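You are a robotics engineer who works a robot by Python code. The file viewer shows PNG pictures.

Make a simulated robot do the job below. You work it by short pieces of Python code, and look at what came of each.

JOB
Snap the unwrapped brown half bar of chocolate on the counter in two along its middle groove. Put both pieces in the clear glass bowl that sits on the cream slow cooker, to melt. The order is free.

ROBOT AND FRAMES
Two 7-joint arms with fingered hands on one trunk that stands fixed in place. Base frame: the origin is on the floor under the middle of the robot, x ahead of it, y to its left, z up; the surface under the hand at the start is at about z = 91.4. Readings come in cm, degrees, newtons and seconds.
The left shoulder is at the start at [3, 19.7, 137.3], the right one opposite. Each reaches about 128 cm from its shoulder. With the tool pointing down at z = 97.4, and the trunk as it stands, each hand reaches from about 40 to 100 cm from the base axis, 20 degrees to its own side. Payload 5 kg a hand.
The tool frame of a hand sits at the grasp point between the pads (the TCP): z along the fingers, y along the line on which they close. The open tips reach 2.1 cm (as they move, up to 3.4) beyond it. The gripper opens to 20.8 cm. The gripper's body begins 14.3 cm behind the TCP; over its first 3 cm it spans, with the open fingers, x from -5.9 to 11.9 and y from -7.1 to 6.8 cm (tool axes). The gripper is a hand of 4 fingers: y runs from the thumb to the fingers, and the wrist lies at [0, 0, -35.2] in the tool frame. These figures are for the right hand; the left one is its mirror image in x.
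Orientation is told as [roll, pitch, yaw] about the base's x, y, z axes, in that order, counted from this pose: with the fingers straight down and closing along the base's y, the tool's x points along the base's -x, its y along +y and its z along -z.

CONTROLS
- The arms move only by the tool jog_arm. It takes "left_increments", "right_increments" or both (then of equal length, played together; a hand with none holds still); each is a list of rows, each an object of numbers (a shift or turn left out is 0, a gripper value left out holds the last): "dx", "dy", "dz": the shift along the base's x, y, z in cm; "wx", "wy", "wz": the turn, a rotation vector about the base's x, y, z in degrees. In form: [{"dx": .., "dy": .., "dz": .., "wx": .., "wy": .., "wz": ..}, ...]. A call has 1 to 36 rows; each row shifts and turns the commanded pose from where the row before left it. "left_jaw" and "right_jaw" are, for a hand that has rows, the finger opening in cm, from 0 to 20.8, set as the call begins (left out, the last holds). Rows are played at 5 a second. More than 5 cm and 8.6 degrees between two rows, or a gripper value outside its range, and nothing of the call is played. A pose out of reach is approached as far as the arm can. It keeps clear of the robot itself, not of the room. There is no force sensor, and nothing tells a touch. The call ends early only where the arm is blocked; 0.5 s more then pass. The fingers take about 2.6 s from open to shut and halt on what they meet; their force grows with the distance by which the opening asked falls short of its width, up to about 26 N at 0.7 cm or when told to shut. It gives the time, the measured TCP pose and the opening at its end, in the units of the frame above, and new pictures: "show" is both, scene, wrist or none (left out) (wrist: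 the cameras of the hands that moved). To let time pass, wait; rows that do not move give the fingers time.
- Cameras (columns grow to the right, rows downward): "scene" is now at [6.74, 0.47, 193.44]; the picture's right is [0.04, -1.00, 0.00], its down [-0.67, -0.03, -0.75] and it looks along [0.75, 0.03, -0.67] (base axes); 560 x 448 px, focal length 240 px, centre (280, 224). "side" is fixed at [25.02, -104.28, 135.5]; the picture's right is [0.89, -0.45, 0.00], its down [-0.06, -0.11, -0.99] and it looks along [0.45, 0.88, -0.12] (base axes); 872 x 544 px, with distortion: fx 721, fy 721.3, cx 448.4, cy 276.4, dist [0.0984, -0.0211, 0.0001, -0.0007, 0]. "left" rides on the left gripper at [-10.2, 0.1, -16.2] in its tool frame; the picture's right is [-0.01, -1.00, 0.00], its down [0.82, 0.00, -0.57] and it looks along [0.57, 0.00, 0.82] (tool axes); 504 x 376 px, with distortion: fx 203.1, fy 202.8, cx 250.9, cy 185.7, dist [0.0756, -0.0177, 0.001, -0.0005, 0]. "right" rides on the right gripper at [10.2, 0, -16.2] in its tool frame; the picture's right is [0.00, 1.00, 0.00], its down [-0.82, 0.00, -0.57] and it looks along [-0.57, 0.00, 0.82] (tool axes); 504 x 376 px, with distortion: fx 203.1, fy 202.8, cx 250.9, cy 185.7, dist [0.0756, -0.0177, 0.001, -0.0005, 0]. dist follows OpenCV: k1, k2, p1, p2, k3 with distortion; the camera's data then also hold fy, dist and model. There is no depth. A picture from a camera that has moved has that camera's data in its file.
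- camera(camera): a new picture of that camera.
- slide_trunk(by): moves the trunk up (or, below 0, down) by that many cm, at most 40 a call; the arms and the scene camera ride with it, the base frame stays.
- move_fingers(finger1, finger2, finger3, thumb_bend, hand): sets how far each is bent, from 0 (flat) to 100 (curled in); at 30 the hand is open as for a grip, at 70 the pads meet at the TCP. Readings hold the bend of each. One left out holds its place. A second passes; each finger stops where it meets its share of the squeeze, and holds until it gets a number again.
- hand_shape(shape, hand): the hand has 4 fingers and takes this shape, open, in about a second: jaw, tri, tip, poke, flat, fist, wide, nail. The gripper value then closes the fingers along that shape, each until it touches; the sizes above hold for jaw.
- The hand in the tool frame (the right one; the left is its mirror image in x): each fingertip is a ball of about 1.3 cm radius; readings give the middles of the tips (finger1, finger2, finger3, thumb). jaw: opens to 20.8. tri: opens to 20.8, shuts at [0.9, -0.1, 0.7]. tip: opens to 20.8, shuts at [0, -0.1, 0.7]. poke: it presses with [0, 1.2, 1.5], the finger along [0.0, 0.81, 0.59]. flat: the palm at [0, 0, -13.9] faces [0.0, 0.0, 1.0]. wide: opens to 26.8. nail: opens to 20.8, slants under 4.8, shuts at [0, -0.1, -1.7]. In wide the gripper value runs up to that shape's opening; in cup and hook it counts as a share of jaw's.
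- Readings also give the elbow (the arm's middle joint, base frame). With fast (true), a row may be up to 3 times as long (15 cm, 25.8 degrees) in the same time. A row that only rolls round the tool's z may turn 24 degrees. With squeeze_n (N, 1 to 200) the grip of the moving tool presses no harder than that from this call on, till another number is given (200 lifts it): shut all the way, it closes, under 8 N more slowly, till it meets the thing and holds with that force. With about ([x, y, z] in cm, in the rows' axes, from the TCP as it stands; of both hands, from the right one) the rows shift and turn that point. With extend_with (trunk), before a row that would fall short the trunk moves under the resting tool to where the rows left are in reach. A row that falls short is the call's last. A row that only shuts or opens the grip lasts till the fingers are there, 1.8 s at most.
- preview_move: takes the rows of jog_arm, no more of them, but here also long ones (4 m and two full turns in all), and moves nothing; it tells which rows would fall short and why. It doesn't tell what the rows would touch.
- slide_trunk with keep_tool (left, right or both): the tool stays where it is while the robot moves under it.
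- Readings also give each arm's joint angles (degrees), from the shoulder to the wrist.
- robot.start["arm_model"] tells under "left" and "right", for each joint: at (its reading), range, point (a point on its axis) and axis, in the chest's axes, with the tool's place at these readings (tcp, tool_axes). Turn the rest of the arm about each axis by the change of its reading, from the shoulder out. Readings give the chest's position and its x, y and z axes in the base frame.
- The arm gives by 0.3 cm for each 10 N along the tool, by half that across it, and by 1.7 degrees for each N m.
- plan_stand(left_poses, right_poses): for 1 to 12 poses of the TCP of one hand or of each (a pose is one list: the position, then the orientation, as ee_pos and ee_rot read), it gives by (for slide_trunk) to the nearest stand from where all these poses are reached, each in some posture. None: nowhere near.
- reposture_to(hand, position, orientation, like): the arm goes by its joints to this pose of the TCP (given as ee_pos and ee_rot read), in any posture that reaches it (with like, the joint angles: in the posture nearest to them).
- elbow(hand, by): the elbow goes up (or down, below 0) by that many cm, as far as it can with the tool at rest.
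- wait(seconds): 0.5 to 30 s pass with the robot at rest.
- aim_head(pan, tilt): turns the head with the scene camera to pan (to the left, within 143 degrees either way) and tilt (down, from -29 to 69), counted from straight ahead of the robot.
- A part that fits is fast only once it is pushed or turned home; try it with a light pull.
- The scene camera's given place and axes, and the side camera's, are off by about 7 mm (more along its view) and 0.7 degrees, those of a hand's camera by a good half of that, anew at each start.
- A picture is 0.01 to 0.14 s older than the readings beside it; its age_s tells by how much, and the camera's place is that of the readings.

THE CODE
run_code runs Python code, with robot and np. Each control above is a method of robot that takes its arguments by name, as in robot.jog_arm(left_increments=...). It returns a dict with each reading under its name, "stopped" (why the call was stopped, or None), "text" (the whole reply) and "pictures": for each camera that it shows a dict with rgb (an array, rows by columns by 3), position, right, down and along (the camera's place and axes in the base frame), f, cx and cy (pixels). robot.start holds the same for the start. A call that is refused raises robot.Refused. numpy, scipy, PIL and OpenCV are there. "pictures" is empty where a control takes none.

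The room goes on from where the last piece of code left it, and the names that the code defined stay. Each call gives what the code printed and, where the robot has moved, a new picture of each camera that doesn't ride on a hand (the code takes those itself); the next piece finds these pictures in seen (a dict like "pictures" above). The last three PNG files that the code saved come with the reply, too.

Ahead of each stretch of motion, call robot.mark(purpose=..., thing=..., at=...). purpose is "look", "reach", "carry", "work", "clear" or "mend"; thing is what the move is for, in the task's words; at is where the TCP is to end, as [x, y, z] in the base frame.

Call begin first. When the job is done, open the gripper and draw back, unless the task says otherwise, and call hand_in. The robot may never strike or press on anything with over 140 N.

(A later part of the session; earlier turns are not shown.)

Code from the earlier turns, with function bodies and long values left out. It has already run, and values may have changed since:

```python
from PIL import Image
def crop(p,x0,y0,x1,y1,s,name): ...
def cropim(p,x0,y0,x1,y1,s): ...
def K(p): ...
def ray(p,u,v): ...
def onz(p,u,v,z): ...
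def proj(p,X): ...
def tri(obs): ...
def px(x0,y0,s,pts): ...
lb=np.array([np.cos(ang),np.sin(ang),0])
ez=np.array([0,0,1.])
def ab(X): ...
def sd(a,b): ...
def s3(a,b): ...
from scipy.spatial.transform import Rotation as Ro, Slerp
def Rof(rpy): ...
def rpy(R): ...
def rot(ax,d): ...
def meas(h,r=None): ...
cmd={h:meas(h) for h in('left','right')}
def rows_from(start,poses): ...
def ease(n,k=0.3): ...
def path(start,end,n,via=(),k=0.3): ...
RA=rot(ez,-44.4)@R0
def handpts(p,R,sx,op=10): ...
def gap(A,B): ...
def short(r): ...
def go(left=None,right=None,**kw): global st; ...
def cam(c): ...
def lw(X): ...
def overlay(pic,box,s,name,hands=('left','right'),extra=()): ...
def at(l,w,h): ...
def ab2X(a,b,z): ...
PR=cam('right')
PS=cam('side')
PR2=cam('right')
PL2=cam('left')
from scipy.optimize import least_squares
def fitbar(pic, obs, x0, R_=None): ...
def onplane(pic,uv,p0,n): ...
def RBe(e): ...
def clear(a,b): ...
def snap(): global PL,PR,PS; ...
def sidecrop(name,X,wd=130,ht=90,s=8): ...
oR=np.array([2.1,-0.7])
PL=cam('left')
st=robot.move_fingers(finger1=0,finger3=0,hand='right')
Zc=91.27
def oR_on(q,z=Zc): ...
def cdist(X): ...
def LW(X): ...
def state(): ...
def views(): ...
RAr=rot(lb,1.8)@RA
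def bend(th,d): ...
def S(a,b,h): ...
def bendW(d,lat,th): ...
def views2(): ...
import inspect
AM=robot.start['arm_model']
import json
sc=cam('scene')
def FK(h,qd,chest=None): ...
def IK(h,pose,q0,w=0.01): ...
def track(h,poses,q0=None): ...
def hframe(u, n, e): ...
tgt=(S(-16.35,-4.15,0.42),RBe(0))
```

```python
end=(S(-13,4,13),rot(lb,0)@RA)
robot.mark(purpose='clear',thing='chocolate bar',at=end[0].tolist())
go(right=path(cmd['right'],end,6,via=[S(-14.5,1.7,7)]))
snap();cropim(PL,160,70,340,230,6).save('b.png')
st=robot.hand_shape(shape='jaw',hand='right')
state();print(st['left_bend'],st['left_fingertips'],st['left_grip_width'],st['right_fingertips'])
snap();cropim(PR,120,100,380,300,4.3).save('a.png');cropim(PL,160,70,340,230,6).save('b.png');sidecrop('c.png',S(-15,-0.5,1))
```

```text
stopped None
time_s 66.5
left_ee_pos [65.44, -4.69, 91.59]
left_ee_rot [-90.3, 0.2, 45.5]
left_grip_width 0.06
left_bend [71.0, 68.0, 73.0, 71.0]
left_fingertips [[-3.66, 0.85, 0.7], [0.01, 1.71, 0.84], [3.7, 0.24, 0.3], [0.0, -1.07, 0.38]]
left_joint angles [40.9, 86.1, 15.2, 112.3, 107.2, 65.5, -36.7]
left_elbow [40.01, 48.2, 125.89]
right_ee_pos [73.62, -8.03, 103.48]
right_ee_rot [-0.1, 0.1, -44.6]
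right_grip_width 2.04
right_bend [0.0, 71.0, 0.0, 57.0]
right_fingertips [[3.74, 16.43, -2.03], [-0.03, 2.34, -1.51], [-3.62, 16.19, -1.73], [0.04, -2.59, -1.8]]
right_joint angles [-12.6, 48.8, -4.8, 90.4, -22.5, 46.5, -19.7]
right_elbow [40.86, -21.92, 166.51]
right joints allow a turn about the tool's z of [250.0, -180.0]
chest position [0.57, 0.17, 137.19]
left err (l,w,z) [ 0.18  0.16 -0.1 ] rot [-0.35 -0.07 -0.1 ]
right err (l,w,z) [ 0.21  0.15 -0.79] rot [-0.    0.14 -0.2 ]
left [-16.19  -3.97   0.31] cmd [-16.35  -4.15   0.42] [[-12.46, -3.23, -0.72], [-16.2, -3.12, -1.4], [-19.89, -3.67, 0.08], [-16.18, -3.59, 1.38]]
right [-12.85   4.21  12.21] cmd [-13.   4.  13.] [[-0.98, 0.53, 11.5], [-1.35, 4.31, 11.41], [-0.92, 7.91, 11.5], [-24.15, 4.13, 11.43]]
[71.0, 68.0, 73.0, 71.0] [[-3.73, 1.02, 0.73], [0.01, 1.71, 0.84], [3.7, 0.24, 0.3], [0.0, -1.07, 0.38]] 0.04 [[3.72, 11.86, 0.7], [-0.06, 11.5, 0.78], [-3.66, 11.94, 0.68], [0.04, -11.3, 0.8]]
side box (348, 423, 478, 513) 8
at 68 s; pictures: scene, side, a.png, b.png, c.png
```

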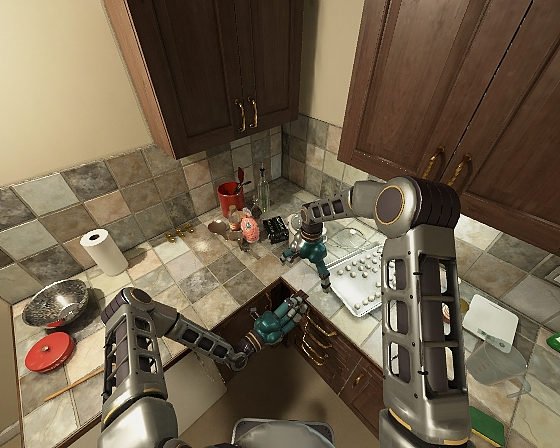

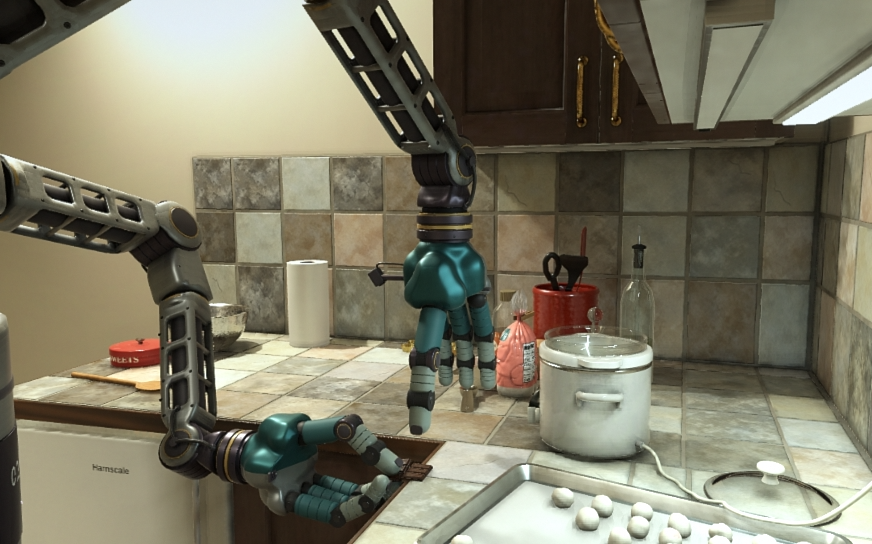

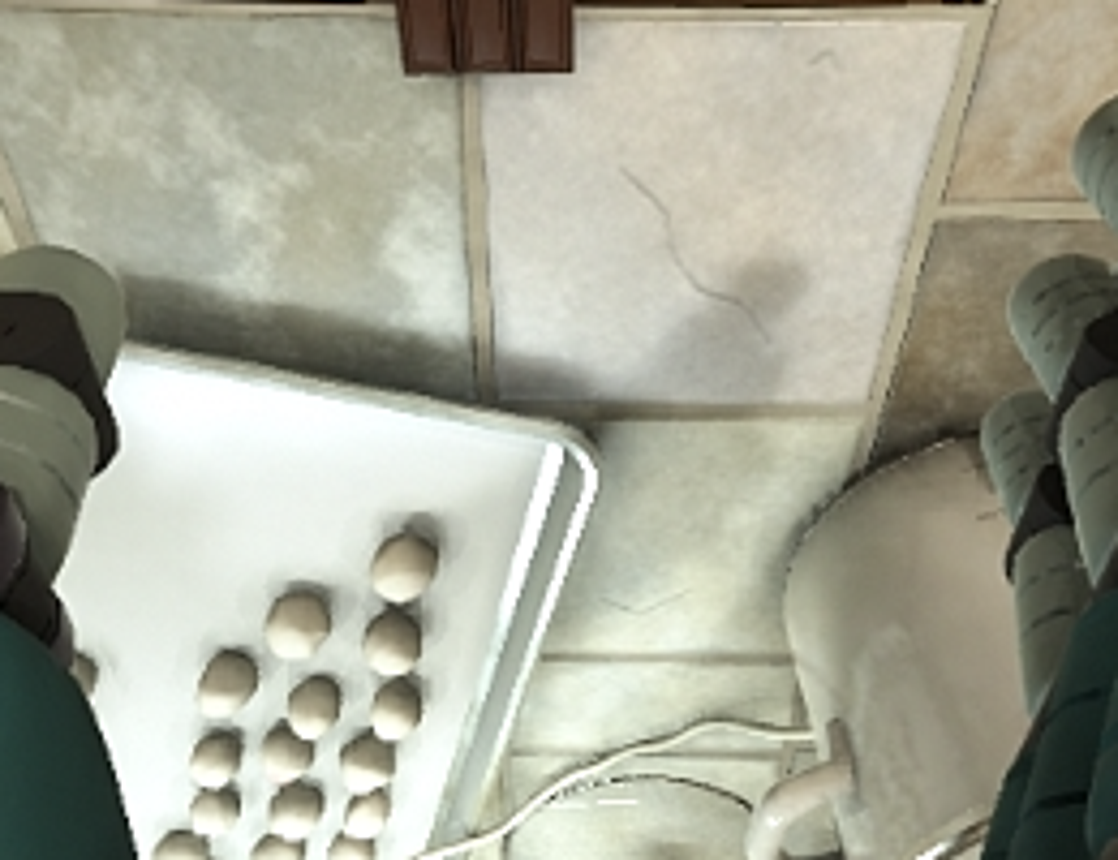

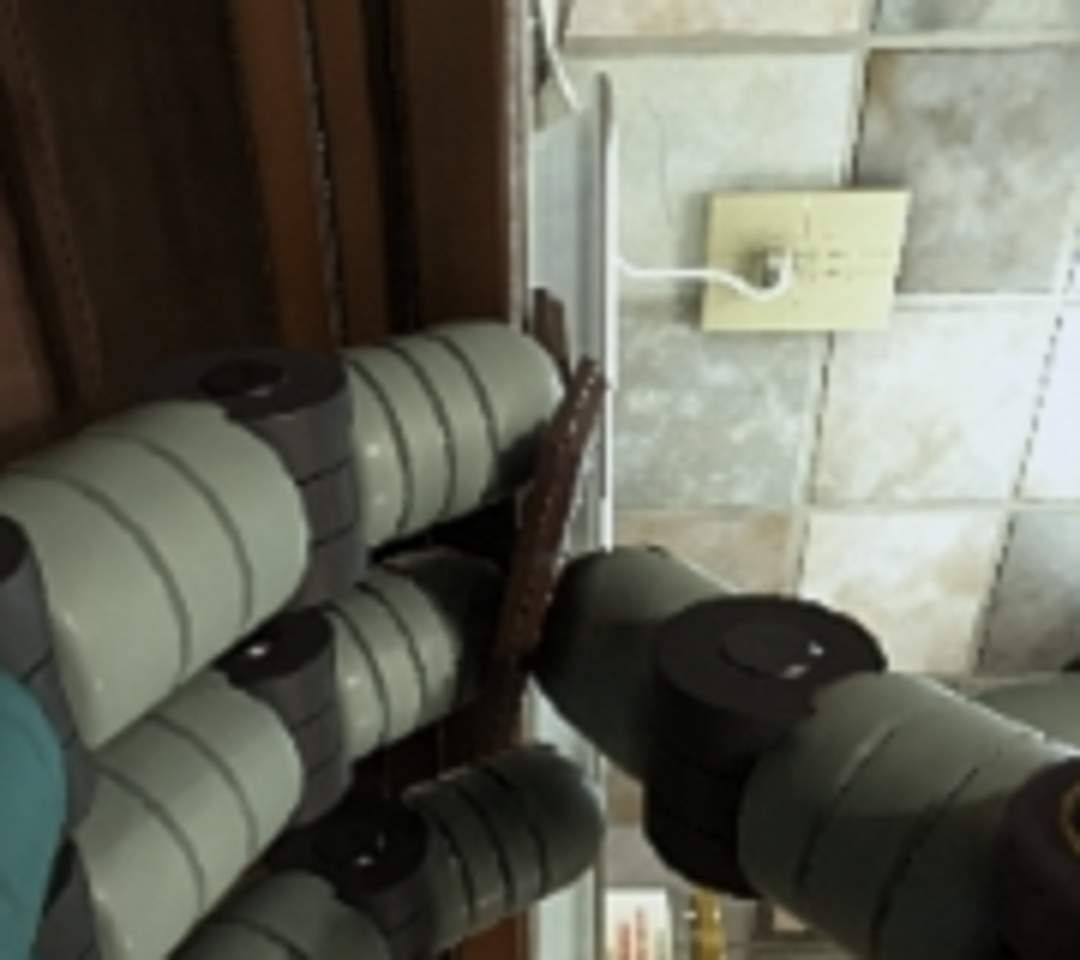

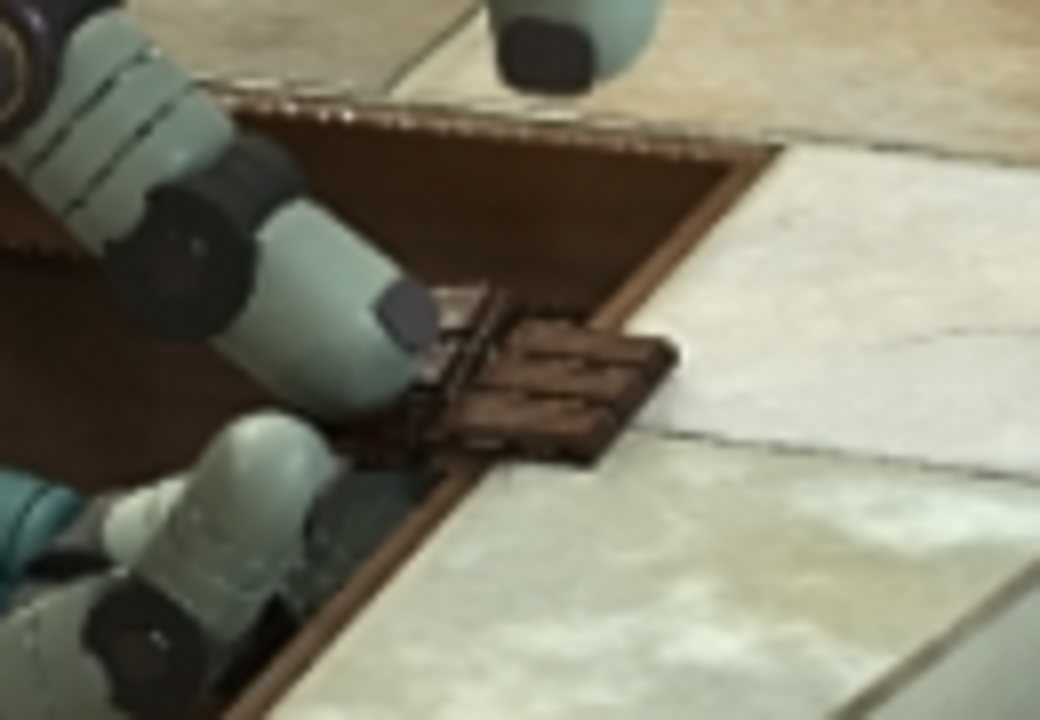

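```python
snap()
cropim(PR,190,45,290,135,11).save('a.png');Image.fromarray(PR['rgb']).resize((1008,752),Image.LANCZOS).save('b.png');cropim(PL,215,105,285,215,9).save('c.png')
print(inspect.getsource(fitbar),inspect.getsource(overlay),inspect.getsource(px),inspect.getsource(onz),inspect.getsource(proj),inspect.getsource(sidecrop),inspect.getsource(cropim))
```

```text
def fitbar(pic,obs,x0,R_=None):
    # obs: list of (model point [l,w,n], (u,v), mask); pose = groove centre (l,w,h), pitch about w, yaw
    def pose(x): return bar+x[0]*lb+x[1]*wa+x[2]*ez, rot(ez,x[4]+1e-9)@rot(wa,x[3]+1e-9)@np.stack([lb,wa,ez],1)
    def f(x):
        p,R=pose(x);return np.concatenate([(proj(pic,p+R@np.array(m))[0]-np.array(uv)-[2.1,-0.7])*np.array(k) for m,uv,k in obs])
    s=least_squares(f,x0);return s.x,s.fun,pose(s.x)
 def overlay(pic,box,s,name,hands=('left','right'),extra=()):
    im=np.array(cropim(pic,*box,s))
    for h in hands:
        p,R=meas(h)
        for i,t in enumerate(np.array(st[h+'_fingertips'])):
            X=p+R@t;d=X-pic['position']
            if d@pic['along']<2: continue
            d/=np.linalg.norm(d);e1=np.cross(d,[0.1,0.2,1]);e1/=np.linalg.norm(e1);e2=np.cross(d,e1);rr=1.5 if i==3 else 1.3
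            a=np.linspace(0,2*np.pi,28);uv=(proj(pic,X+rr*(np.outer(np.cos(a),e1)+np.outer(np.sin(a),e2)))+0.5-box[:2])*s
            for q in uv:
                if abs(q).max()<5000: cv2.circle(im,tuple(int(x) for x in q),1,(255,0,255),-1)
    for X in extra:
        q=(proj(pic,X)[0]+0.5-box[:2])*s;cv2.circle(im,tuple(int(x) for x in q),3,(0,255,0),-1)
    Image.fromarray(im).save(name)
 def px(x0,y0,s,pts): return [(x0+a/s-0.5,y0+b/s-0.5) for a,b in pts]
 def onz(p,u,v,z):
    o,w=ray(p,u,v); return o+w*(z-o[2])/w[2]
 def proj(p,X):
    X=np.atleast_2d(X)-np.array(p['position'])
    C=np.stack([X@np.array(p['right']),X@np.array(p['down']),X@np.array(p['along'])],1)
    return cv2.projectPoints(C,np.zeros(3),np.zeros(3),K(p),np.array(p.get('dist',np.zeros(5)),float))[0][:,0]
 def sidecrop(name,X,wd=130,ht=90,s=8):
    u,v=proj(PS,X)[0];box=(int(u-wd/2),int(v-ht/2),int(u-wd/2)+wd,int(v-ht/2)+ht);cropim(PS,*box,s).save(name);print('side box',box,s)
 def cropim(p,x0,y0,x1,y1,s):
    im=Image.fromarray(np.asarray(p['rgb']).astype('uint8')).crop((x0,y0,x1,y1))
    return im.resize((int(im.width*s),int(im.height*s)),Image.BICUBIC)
at 68 s; pictures: a.png, b.png, c.png
```

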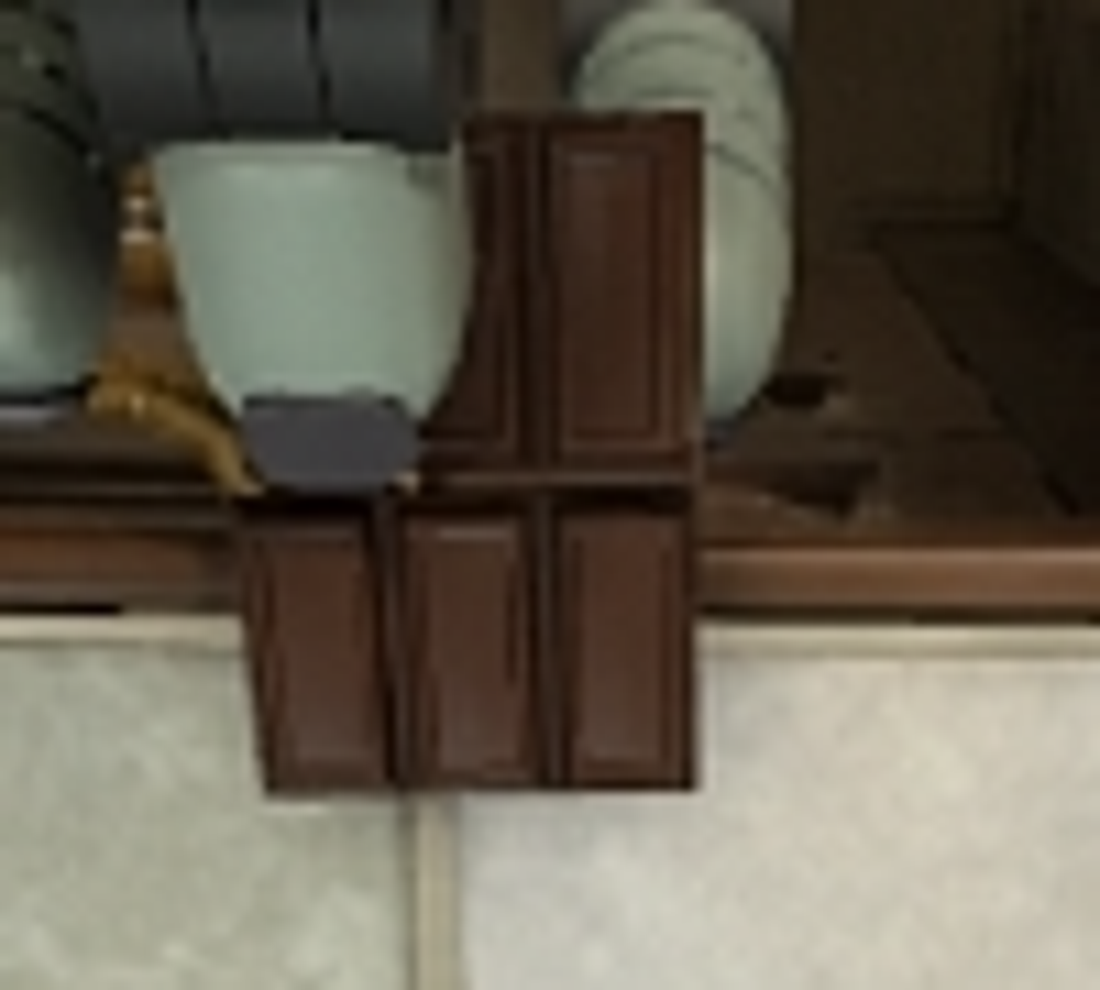

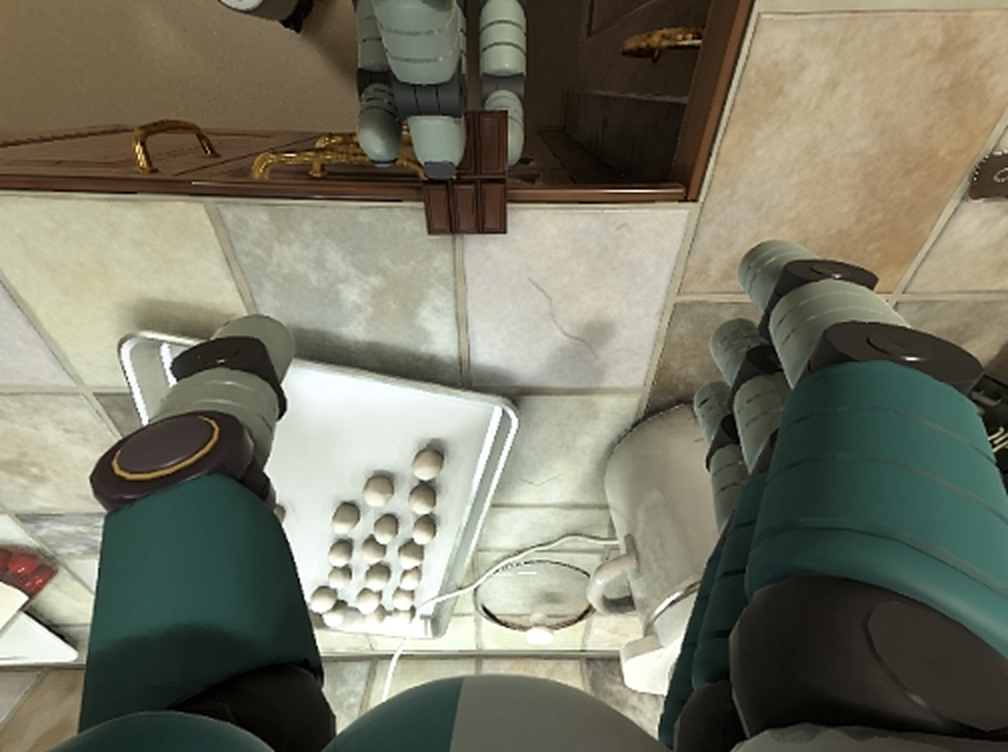

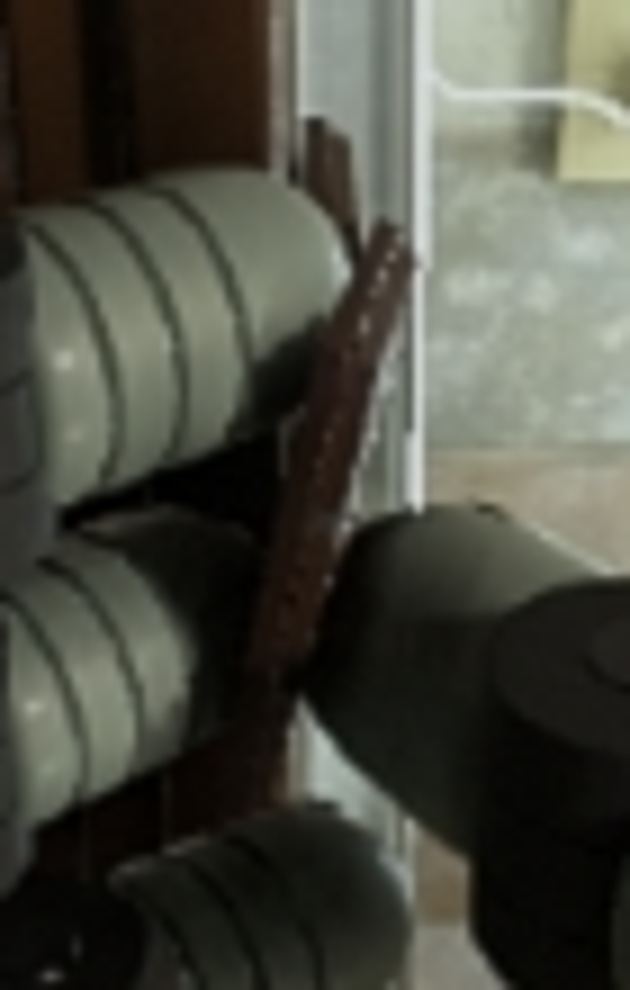

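```python
import os,glob
print(sorted(glob.glob('*.png')))
pts=px(190,45,11,[(265,798),(696,791),(697,497),(237,503)])
for u,v in pts:
    for hh in(0.15,0.4): print(hh,LW(onz(PR,u+oR[0],v+oR[1],Zc+hh)),end='  ')
    print()
for u,v in px(190,45,11,[(900,545),(100,533),(900,622)]): print('trim',LW(onz(PR,u+oR[0],v+oR[1],Zc)))
PRk,PLk,PSk=PR,PL,PS
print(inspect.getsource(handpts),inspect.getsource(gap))
Image.fromarray(PL2['rgb']).resize((1008,752),Image.LANCZOS).save('a.png');Image.fromarray(PR2['rgb']).resize((1008,752),Image.LANCZOS).save('b.png')
cropim(PS,500,300,700,480,5.5).save('c.png')
```

```text
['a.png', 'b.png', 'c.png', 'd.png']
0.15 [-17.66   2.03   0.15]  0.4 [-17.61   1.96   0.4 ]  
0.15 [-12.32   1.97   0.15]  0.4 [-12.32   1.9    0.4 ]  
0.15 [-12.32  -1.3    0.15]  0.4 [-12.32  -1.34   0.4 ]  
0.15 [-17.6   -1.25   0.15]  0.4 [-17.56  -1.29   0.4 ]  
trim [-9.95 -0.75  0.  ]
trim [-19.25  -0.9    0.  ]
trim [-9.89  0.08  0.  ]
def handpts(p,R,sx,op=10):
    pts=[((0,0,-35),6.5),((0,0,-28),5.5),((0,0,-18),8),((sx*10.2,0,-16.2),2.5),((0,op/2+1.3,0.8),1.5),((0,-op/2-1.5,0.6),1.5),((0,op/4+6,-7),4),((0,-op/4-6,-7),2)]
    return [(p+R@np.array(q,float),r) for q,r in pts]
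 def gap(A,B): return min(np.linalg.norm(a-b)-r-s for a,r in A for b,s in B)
at 68 s; pictures: a.png, b.png, c.png
```

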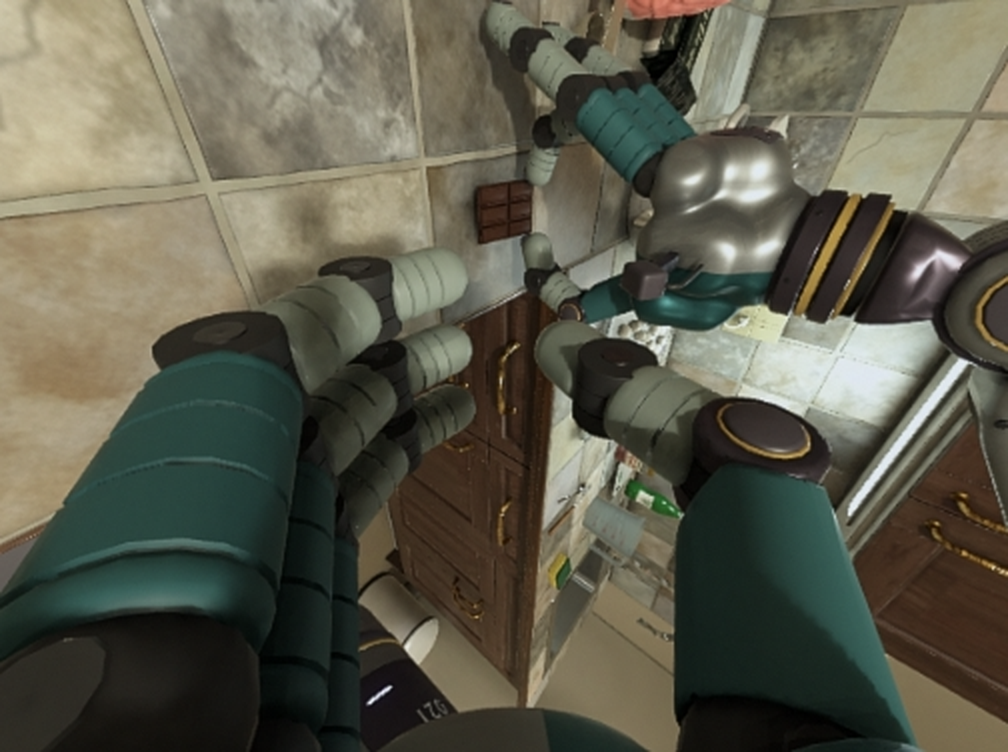

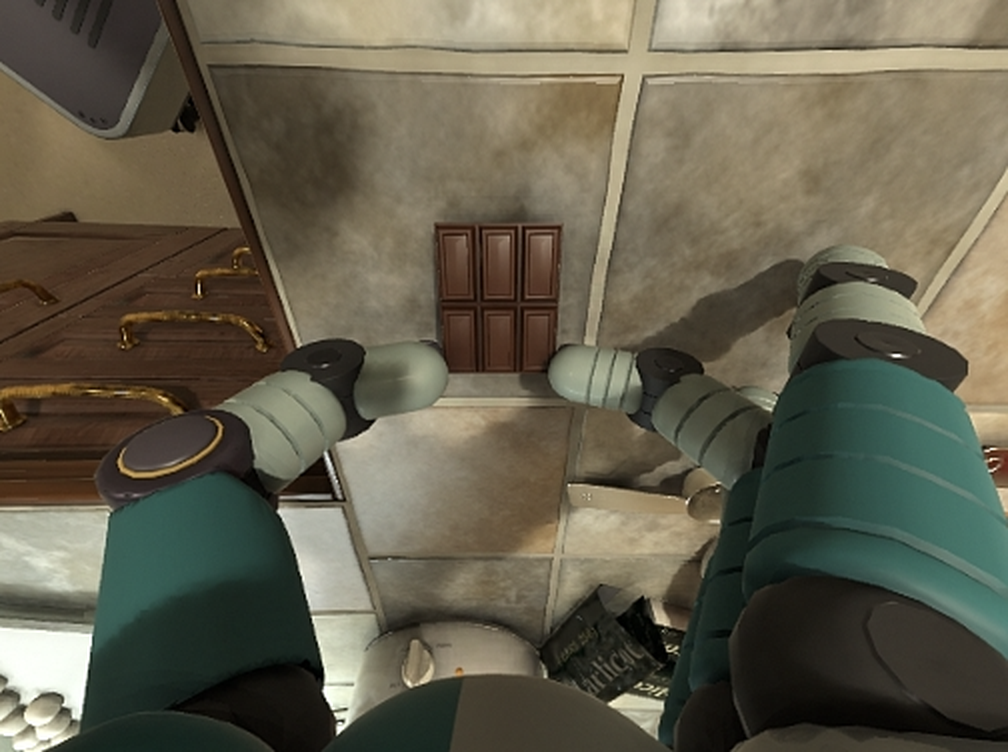

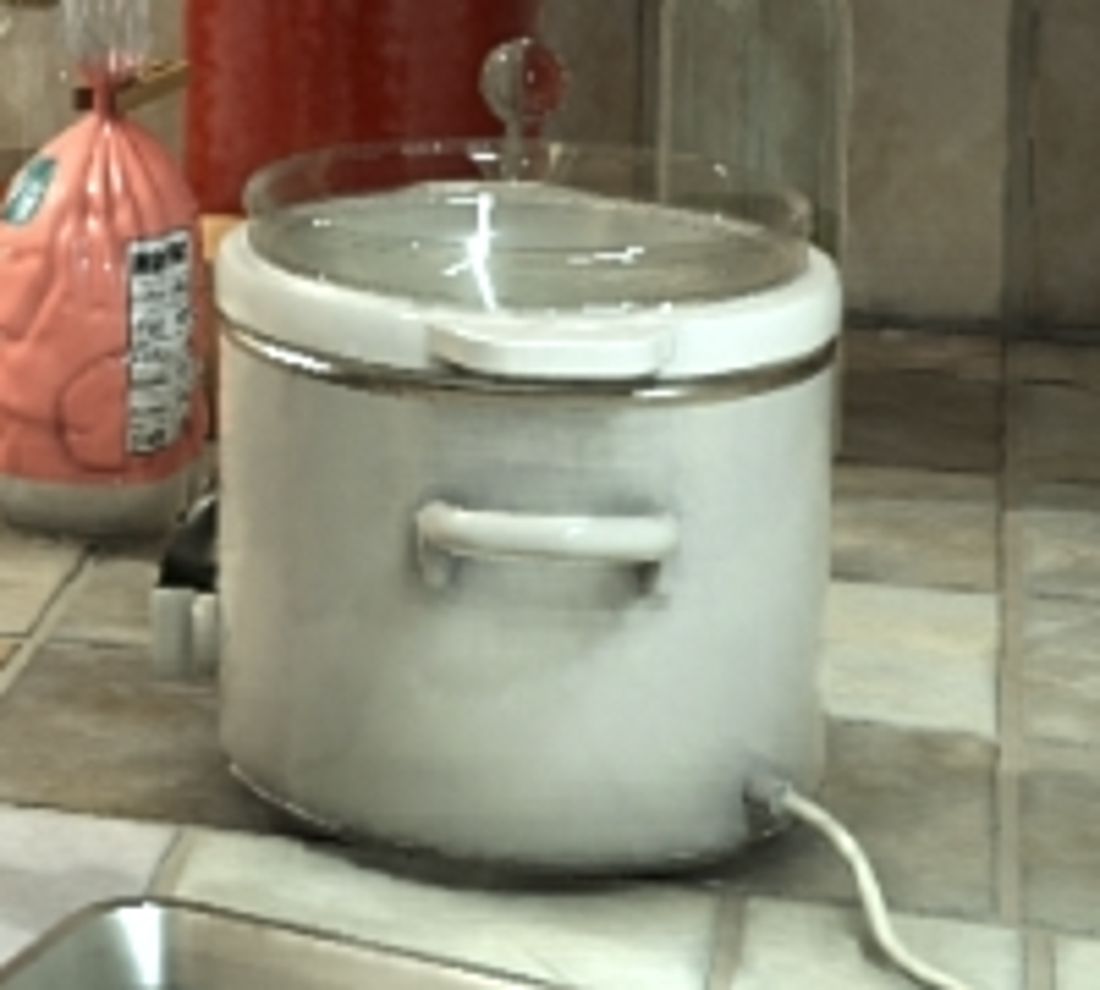

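```python
def seg(a,b,r,n=4): return [(np.array(a,float)*(1-t)+np.array(b,float)*t,r) for t in np.linspace(0,1,n)]
def hmodel(h,shape,op):
    sx=1 if h=='right' else -1
    P_=[((0,0,-35),6.0),((0,0,-28),5.2),((0,0,-19),6.8),((sx*10.2,0,-16.2),2.3),((sx*7.5,0,-18),2)]
    for x in(-3.7,0,3.7):
        if shape=='nail' and x!=0: ch=[(x,3.5,-14),(x,9.5,-9),(x,13.3,-5.3),(x,16.4,-2)]
        elif shape=='nail': ch=[(x,3.5,-14),(x,7.2+op*.25,-8),(x,4.7+op*.45,-3.0),(x,1.3+op/2,-1.5)]
        else: ch=[(x,3.5,-14),(x,6.3+op*.27,-7),(x,3.9+op*.43,-2.1),(x,1.3+op/2,0.8)]
        P_+=seg(ch[0],ch[1],1.8)+seg(ch[1],ch[2],1.55)+seg(ch[2],ch[3],1.35)
    if shape=='nail': ch=[(0,-4,-14),(0,-8-op*.25,-8),(0,-5-op*.45,-3.2),(0,-1.5-op/2,-1.8)]
    else: ch=[(0,-4,-14),(0,-6.9-op*.27,-7.4),(0,-4.1-op*.43,-2.4),(0,-1.5-op/2,0.6)]
    P_+=seg(ch[0],ch[1],2.0)+seg(ch[1],ch[2],1.8)+seg(ch[2],ch[3],1.55)
    return np.array([p for p,r in P_],float),np.array([r for p,r in P_])
def world(m,ps): return ps[0]+m[0]@ps[1].T,m[1]
def gap2(A,B): return (np.linalg.norm(A[0][:,None]-B[0][None],axis=2)-A[1][:,None]-B[1][None]).min()
def ctrgap(A):
    X=np.array([LW(x) for x in A[0]]);up=np.maximum(X[:,2],0)
    return (np.minimum(np.hypot(np.maximum(-1-X[:,0],0),up),np.hypot(np.maximum(-1-X[:,1],0),up))-A[1]).min()
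def hd(deg): return np.array([np.cos(np.radians(deg)),np.sin(np.radians(deg)),0])
Lw=(S(7,-17,22),hframe(hd(-35),ez,45))
L0=cmd['left']
l1=[(L0[0]-0.4*lb,L0[1]),(L0[0]-1.3*lb+0.2*ez,L0[1])]
Lp=l1+path(l1[-1],Lw,14,via=[S(-16.3,-11,3),S(-16,-15,18)],k=0.25)
Rh=(S(-15.0,0.35,1.3),RAr)
Rp=[cmd['right']]*9+path(cmd['right'],Rh,9)
Lp=Lp+[Lp[-1]]*(len(Rp)-len(Lp))
mL=hmodel('left','jaw',0.2)
for i,(l_,r_) in enumerate(zip(Lp,Rp)):
    mR=hmodel('right','nail',max(4.95,20.8-1.5*i))
    print(i,LW(l_[0]),LW(r_[0]),round(gap2(world(mL,l_),world(mR,r_)),1),round(ctrgap(world(mL,l_)),1))
print(robot.preview_move(left_increments=rows_from(cmd['left'],Lp),right_increments=rows_from(cmd['right'],Rp))['text'])
o=track('left',Lp);print(o[-1])
Bc=np.array([100.8,-9.0,110.2])
for e in(55,60,65,70):
    for hdg in(-16,-30):
        ps=(Bc+2*hd(hdg)-2*ez,hframe(hd(hdg),ez,e));oo=track('left',path(Lw,ps,8),o[-1][0]);print('L',e,hdg,oo[-1])
print(rpy(RAr))
```

```text
0 [-16.35  -4.55   0.42] [-13.   4.  13.] 13.9 1.4
1 [-16.35  -5.45   0.62] [-13.   4.  13.] 14.0 2.3
2 [-16.34  -6.36   1.13] [-13.   4.  13.] 13.9 3.1
3 [-16.25  -7.71   2.32] [-13.   4.  13.] 13.7 3.9
4 [-15.93  -9.27   4.33] [-13.   4.  13.] 13.4 5.6
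5 [-15.1  -10.88   7.12] [-13.   4.  13.] 13.4 8.6
6 [-13.79 -12.2    9.88] [-13.   4.  13.] 11.4 9.2
7 [-11.99 -13.28  12.46] [-13.   4.  13.] 9.9 9.9
8 [ -9.78 -14.18  14.77] [-13.   4.  13.] 9.0 11.1
9 [ -7.21 -14.93  16.75] [-13.1    3.81  12.41] 8.7 12.7
10 [ -4.39 -15.54  18.4 ] [-13.29   3.47  11.31] 9.2 14.4
11 [ -1.38 -16.04  19.74] [-13.56   2.97   9.71] 10.7 16.1
12 [  1.74 -16.46  20.79] [-13.85   2.44   8.  ] 11.9 17.4
13 [  4.21 -16.74  21.44] [-14.15   1.91   6.3 ] 13.1 18.3
14 [  5.97 -16.91  21.81] [-14.44   1.38   4.59] 14.3 18.8
15 [  7. -17.  22.] [-14.71   0.88   2.99] 15.3 19.1
16 [  7. -17.  22.] [-14.9    0.54   1.89] 15.6 19.1
17 [  7. -17.  22.] [-15.     0.35   1.3 ] 15.8 19.1
every row is in reach
left fingertips at the last pose, as now bent (base frame): [[74.4, 24.1, 112.0], [72.0, 21.2, 111.4], [70.4, 17.8, 112.9], [73.3, 20.3, 113.7]]
right fingertips at the last pose, as now bent (base frame): [[74.9, 4.0, 91.3], [77.5, 1.4, 91.3], [80.3, -1.1, 91.3], [61.2, -15.1, 90.6]]
(array([ 48.76,  30.63,  38.98, 123.4 , 127.54,   0.12,  -8.43]), np.float64(2.835272493153778e-06), np.float64(23.595185118351054))
L 55 -16 (array([-20.08,  66.96,  -9.39,  60.88, 157.64, -24.2 ,  14.79]), np.float64(0.005101334082807373), np.float64(6.355648633257687))
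L 55 -30 (array([ -6.14,  67.22,  13.82,  59.03, 142.12, -29.22,   2.23]), np.float64(0.005785330204847214), np.float64(21.87721095214576))
L 60 -16 (array([-16.53,  69.51,  -1.6 ,  52.62, 152.18, -35.5 ,  14.8 ]), np.float64(0.007775569964994748), np.float64(11.822274946389115))
L 60 -30 (array([ -6.25,  70.61,  17.73,  50.8 , 140.72, -39.8 ,   0.44]), np.float64(0.00845549090945665), np.float64(23.277220586391195))
L 65 -16 (array([-14.28,  73.97,   5.38,  41.69, 148.66, -47.53,  12.6 ]), np.float64(0.013766856738422865), np.float64(15.33991989327103))
L 65 -30 (array([ -7.57,  75.35,  20.77,  39.72, 140.13, -50.93,  -2.64]), np.float64(0.015108652777212938), np.float64(23.865911636639453))
L 70 -16 (array([-14.17,  82.39,  11.34,  23.06, 146.64, -62.19,   7.38]), np.float64(0.05583981161047461), np.float64(17.35877418226073))
L 70 -30 (array([-11.2 ,  84.18,  23.38,  19.46, 140.21, -65.09,  -8.97]), np.float64(0.08543252259646185), np.float64(17.460526055065337))
[  1.8   0.  -44.4]
at 68 s; pictures: scene, side
```

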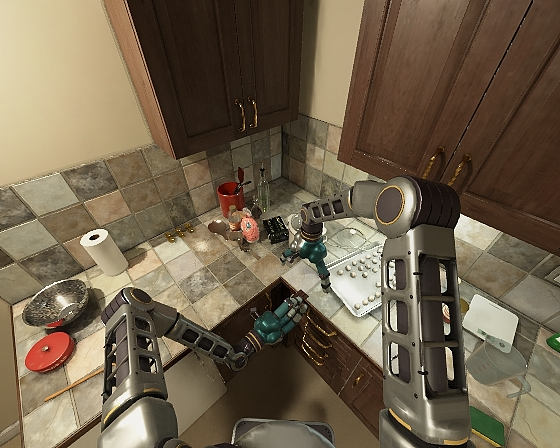

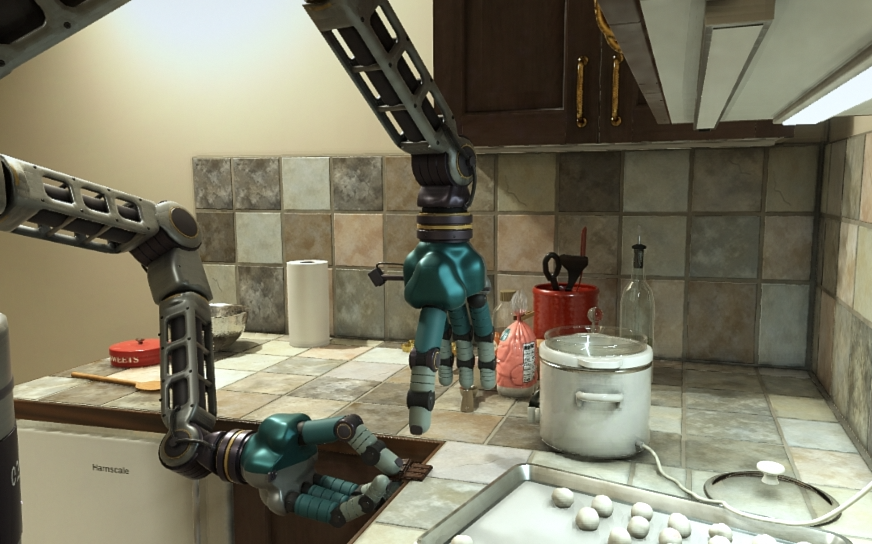

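```python
robot.mark(purpose='reach',thing='second piece of chocolate',at=Rh[0].tolist())
st=robot.hand_shape(shape='nail',hand='right')
go(left=Lp,right=Rp,right_jaw=4.95,squeeze_n=200)
state()
snap();cropim(PR,170,90,330,220,7).save('a.png');cropim(PL,160,70,340,230,6).save('b.png');sidecrop('c.png',S(-15,0.3,1))
```

```text
stopped None
time_s 73.3
left_ee_pos [72.43, 20.96, 113.14]
left_ee_rot [-45.0, 0.3, 55.4]
left_grip_width 0.01
left_bend [71.0, 69.0, 73.0, 71.0]
left_fingertips [[-3.66, 1.0, 0.79], [-0.02, 1.63, 0.86], [3.7, 0.24, 0.3], [0.0, -1.07, 0.38]]
left_joint angles [48.8, 29.9, 38.9, 124.1, 122.3, 0.7, -2.6]
left_elbow [22.49, 50.67, 168.4]
right_ee_pos [69.3, -6.76, 91.63]
right_ee_rot [1.7, 0.6, -44.7]
right_grip_width 4.9
right_bend [2.0, 65.0, 4.0, 50.0]
right_fingertips [[3.67, 15.86, -1.49], [-0.03, 3.69, -1.41], [-3.78, 15.59, -1.27], [0.0, -3.97, -1.67]]
right_joint angles [-11.9, 55.3, -7.1, 97.6, -24.7, 31.1, -16.1]
right_elbow [44.1, -20.41, 162.22]
left joints allow a turn about the tool's z of [360.0, -210.0]
right joints allow a turn about the tool's z of [250.0, -180.0]
chest position [0.64, 0.09, 137.08]
left err (l,w,z) [ 0.08  0.03 -0.13] rot [-0.25  0.17  0.4 ]
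right err (l,w,z) [-0.11  0.03 -0.94] rot [ 0.35  0.5  -0.3 ]
left [  7.03 -16.92  21.87] cmd [  7. -17.  22.] [[10.6, -17.69, 20.59], [6.95, -17.46, 20.11], [3.39, -16.25, 21.51], [7.21, -15.91, 22.36]]
right [-14.97   0.24   0.36] cmd [-15.     0.35   1.3 ] [[0.86, -3.33, 2.36], [-11.32, 0.3, 1.88], [0.56, 4.12, 2.05], [-18.98, 0.23, 1.91]]
side box (353, 424, 483, 514) 8
at 73 s; pictures: scene, side, a.png, b.png, c.png
```

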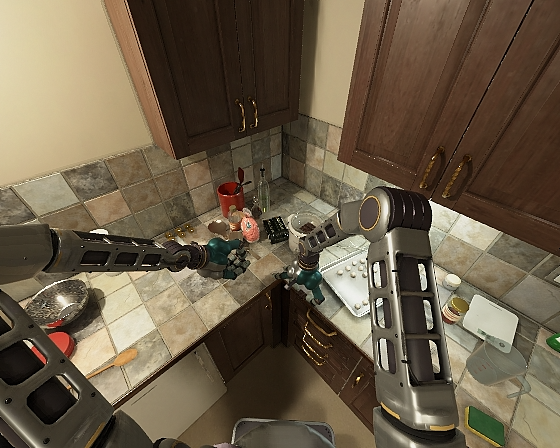

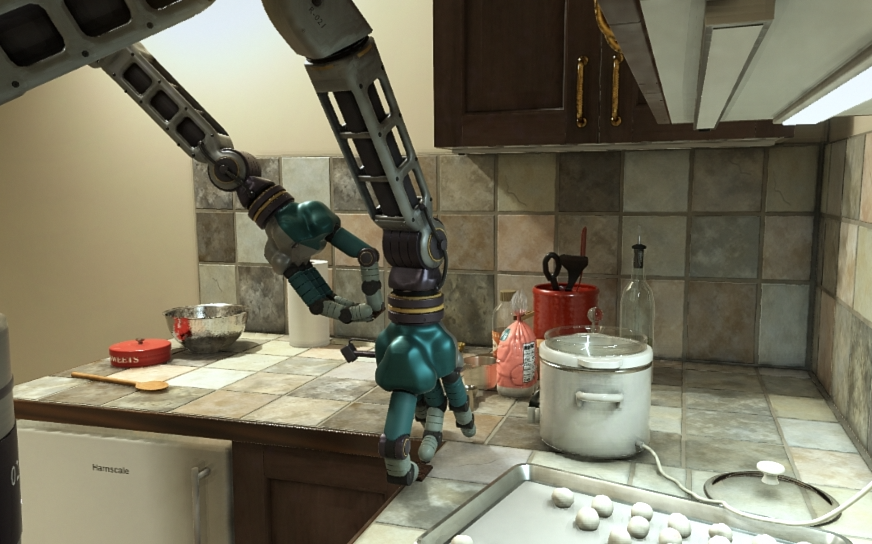

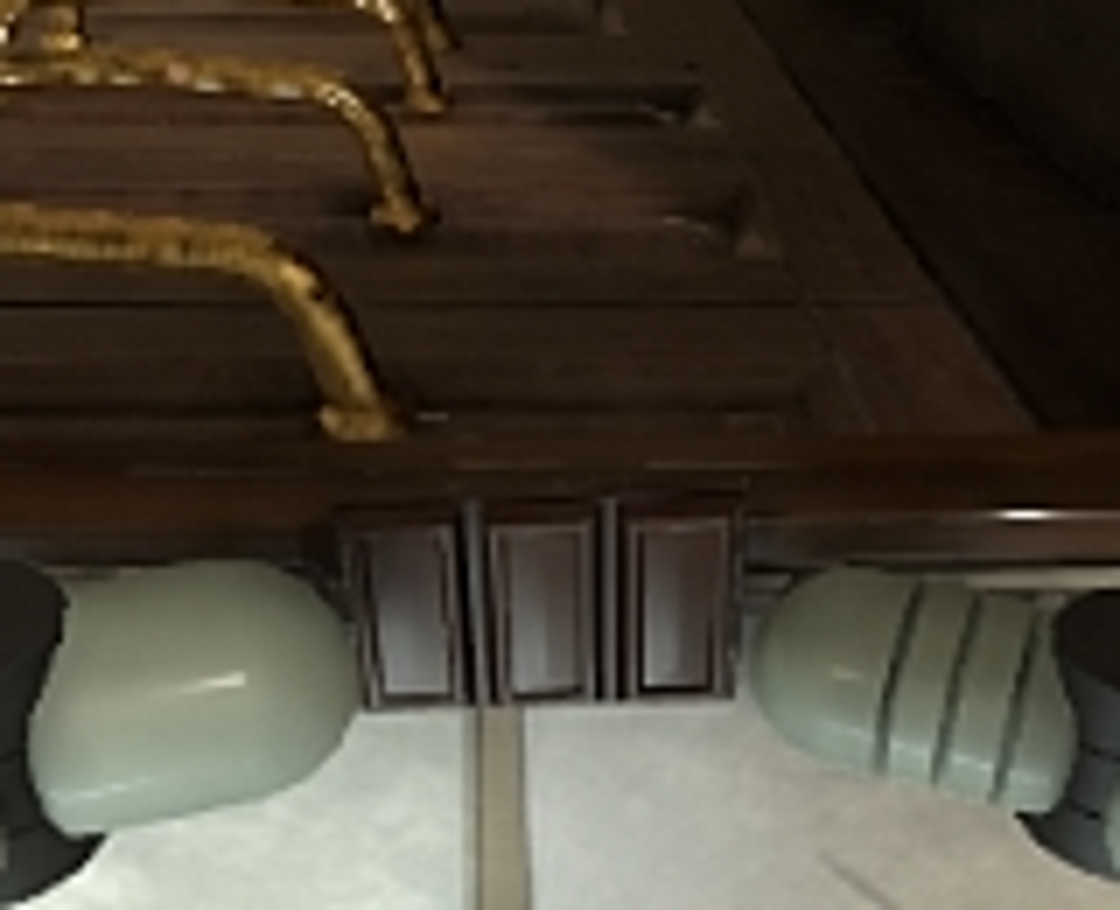

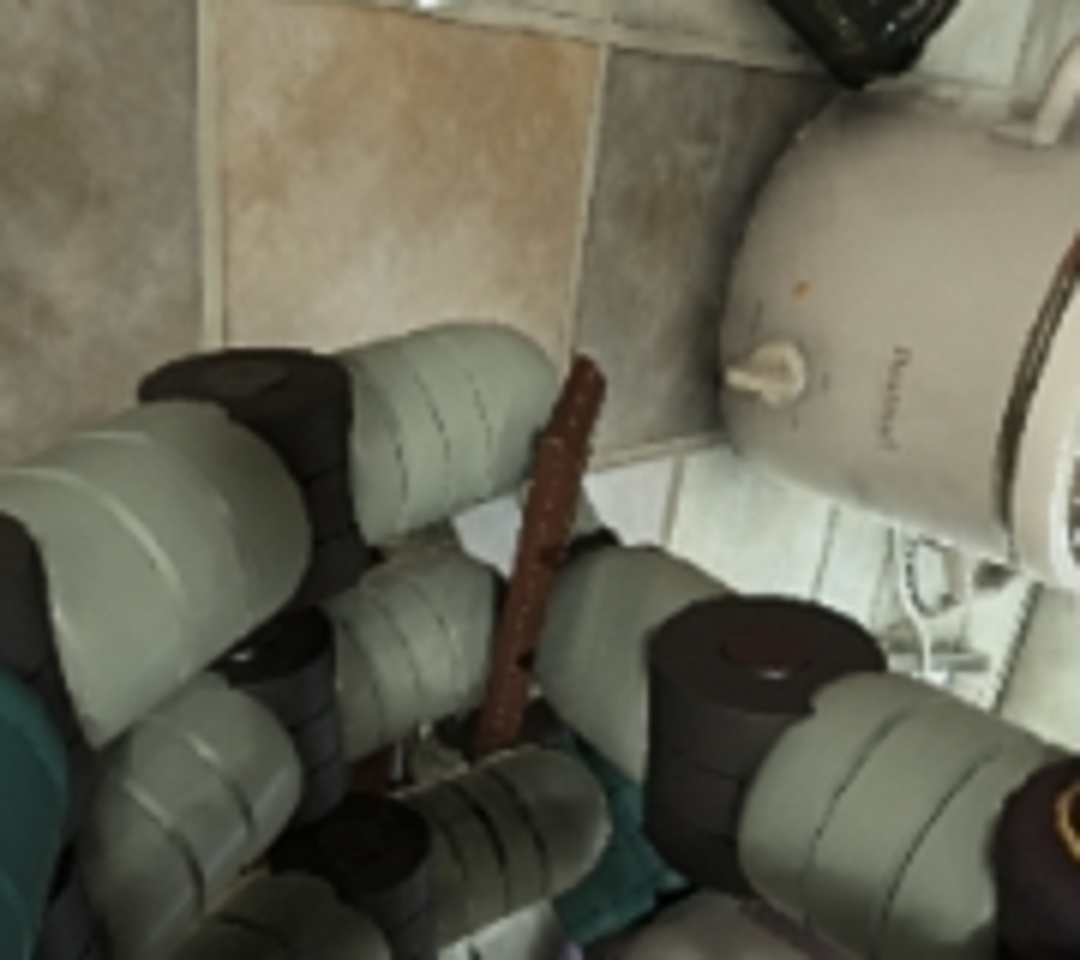

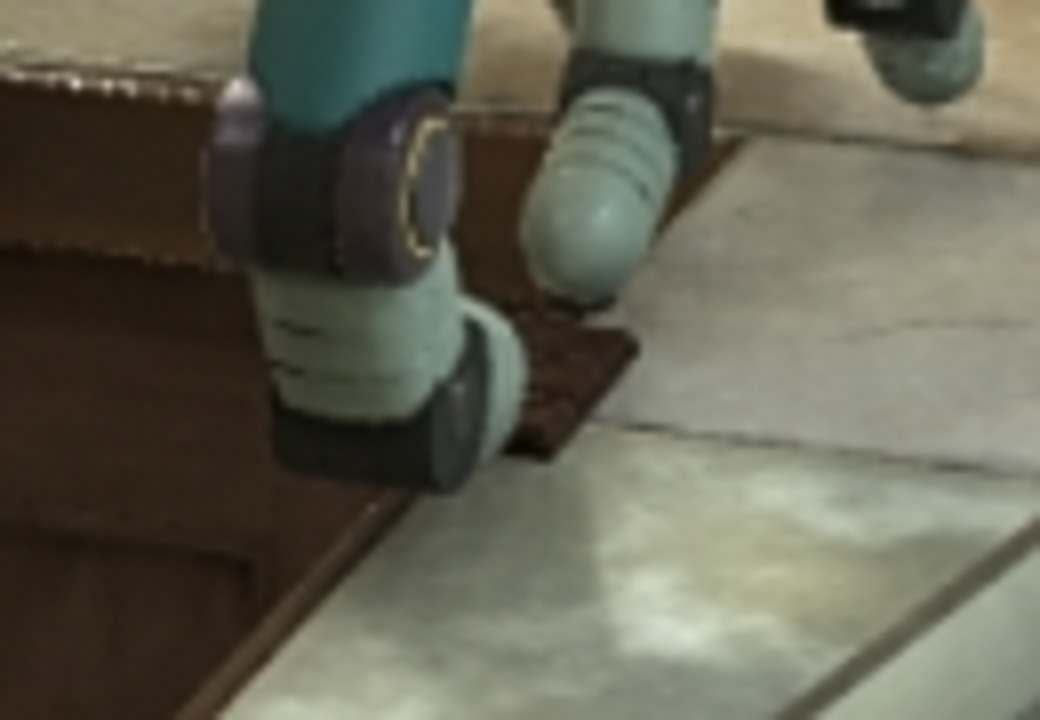

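```python
for u,v in px(170,90,7,[(362,712),(735,700),(745,485),(335,500)]): print(LW(onz(PR,u+oR[0],v+oR[1],Zc+0.3)))
cmd['right']=meas('right');cmd['left']=meas('left')
g=(S(-14.92,0.3,-0.35),cmd['right'][1])
robot.mark(purpose='reach',thing='second piece of chocolate',at=g[0].tolist())
go(right=[(0.4*cmd['right'][0]+0.6*g[0],g[1]),g])
state()
go(right=[g],right_jaw=0,squeeze_n=6)
state()
snap();cropim(PR,170,90,330,220,7).save('a.png');sidecrop('c.png',S(-15,0.3,1))
```

```text
[-17.67   2.     0.3 ]
[-12.33   1.96   0.3 ]
[-12.42  -1.45   0.3 ]
[-17.73  -1.37   0.3 ]
stopped None
time_s 74.2
left_ee_pos [72.39, 20.97, 113.14]
left_ee_rot [-45.0, 0.3, 55.4]
left_grip_width 0.0
left_bend [71.0, 69.0, 73.0, 71.0]
left_fingertips [[-3.66, 1.0, 0.79], [-0.02, 1.63, 0.86], [3.7, 0.24, 0.3], [0.06, -1.17, 0.42]]
left_joint angles [48.9, 30.0, 38.9, 124.1, 122.3, 0.7, -2.6]
left_elbow [22.78, 50.73, 168.28]
right_ee_pos [69.22, -6.76, 91.2]
right_ee_rot [1.4, 0.5, -44.6]
right_grip_width 4.9
right_bend [2.0, 65.0, 3.0, 50.0]
right_fingertips [[3.67, 15.86, -1.49], [-0.03, 3.69, -1.41], [-3.79, 15.61, -1.28], [0.0, -3.97, -1.67]]
right_joint angles [-12.0, 55.9, -7.2, 97.2, -24.7, 31.3, -16.0]
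right_elbow [44.1, -19.89, 161.84]
right joints allow a turn about the tool's z of [250.0, -180.0]
chest position [0.43, 0.08, 137.11]
left err (l,w,z) [-0.04 -0.02  0.  ] rot [0. 0. 0.]
right err (l,w,z) [-0.12 -0.1   0.28] rot [-0.28  0.14  0.1 ]
left [  7.01 -16.95  21.87] cmd [  7.03 -16.92  21.87] [[10.58, -17.72, 20.59], [6.93, -17.49, 20.11], [3.37, -16.28, 21.51], [7.14, -15.84, 22.4]]
right [-15.02   0.18  -0.07] cmd [-14.92   0.3   -0.35] [[0.81, -3.42, 1.84], [-11.37, 0.24, 1.43], [0.54, 4.04, 1.56], [-19.03, 0.18, 1.5]]
stopped None
time_s 74.9
left_ee_pos [72.42, 20.97, 113.13]
left_ee_rot [-45.0, 0.3, 55.4]
left_grip_width 0.0
left_bend [71.0, 69.0, 73.0, 71.0]
left_fingertips [[-3.66, 1.0, 0.79], [-0.02, 1.63, 0.86], [3.7, 0.24, 0.3], [0.06, -1.17, 0.42]]
left_joint angles [48.9, 30.0, 39.0, 124.1, 122.3, 0.7, -2.6]
left_elbow [22.78, 50.73, 168.28]
right_ee_pos [69.34, -6.7, 91.12]
right_ee_rot [1.5, 0.5, -44.7]
right_grip_width 4.71
right_bend [3.0, 66.0, 2.0, 51.0]
right_fingertips [[3.74, 15.51, -1.39], [-0.05, 3.55, -1.46], [-3.68, 15.94, -1.47], [0.08, -3.8, -1.81]]
right_joint angles [-11.9, 56.0, -7.2, 97.2, -24.8, 31.1, -16.0]
right_elbow [44.27, -19.96, 161.6]
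right joints allow a turn about the tool's z of [250.0, -180.0]
chest position [0.46, 0.07, 137.1]
left err (l,w,z) [-0.01  0.   -0.01] rot [0. 0. 0.]
right err (l,w,z) [-0.07  0.03  0.2 ] rot [-0.21  0.07  0.  ]
left [  7.03 -16.93  21.86] cmd [  7.03 -16.92  21.87] [[10.6, -17.7, 20.58], [6.95, -17.47, 20.1], [3.39, -16.26, 21.5], [7.16, -15.82, 22.39]]
right [-14.89   0.23  -0.15] cmd [-14.92   0.3   -0.35] [[0.59, -3.42, 1.68], [-11.38, 0.31, 1.4], [0.98, 4.01, 1.7], [-18.74, 0.14, 1.56]]
side box (353, 424, 483, 514) 8
at 75 s; pictures: scene, side, a.png, c.png
```

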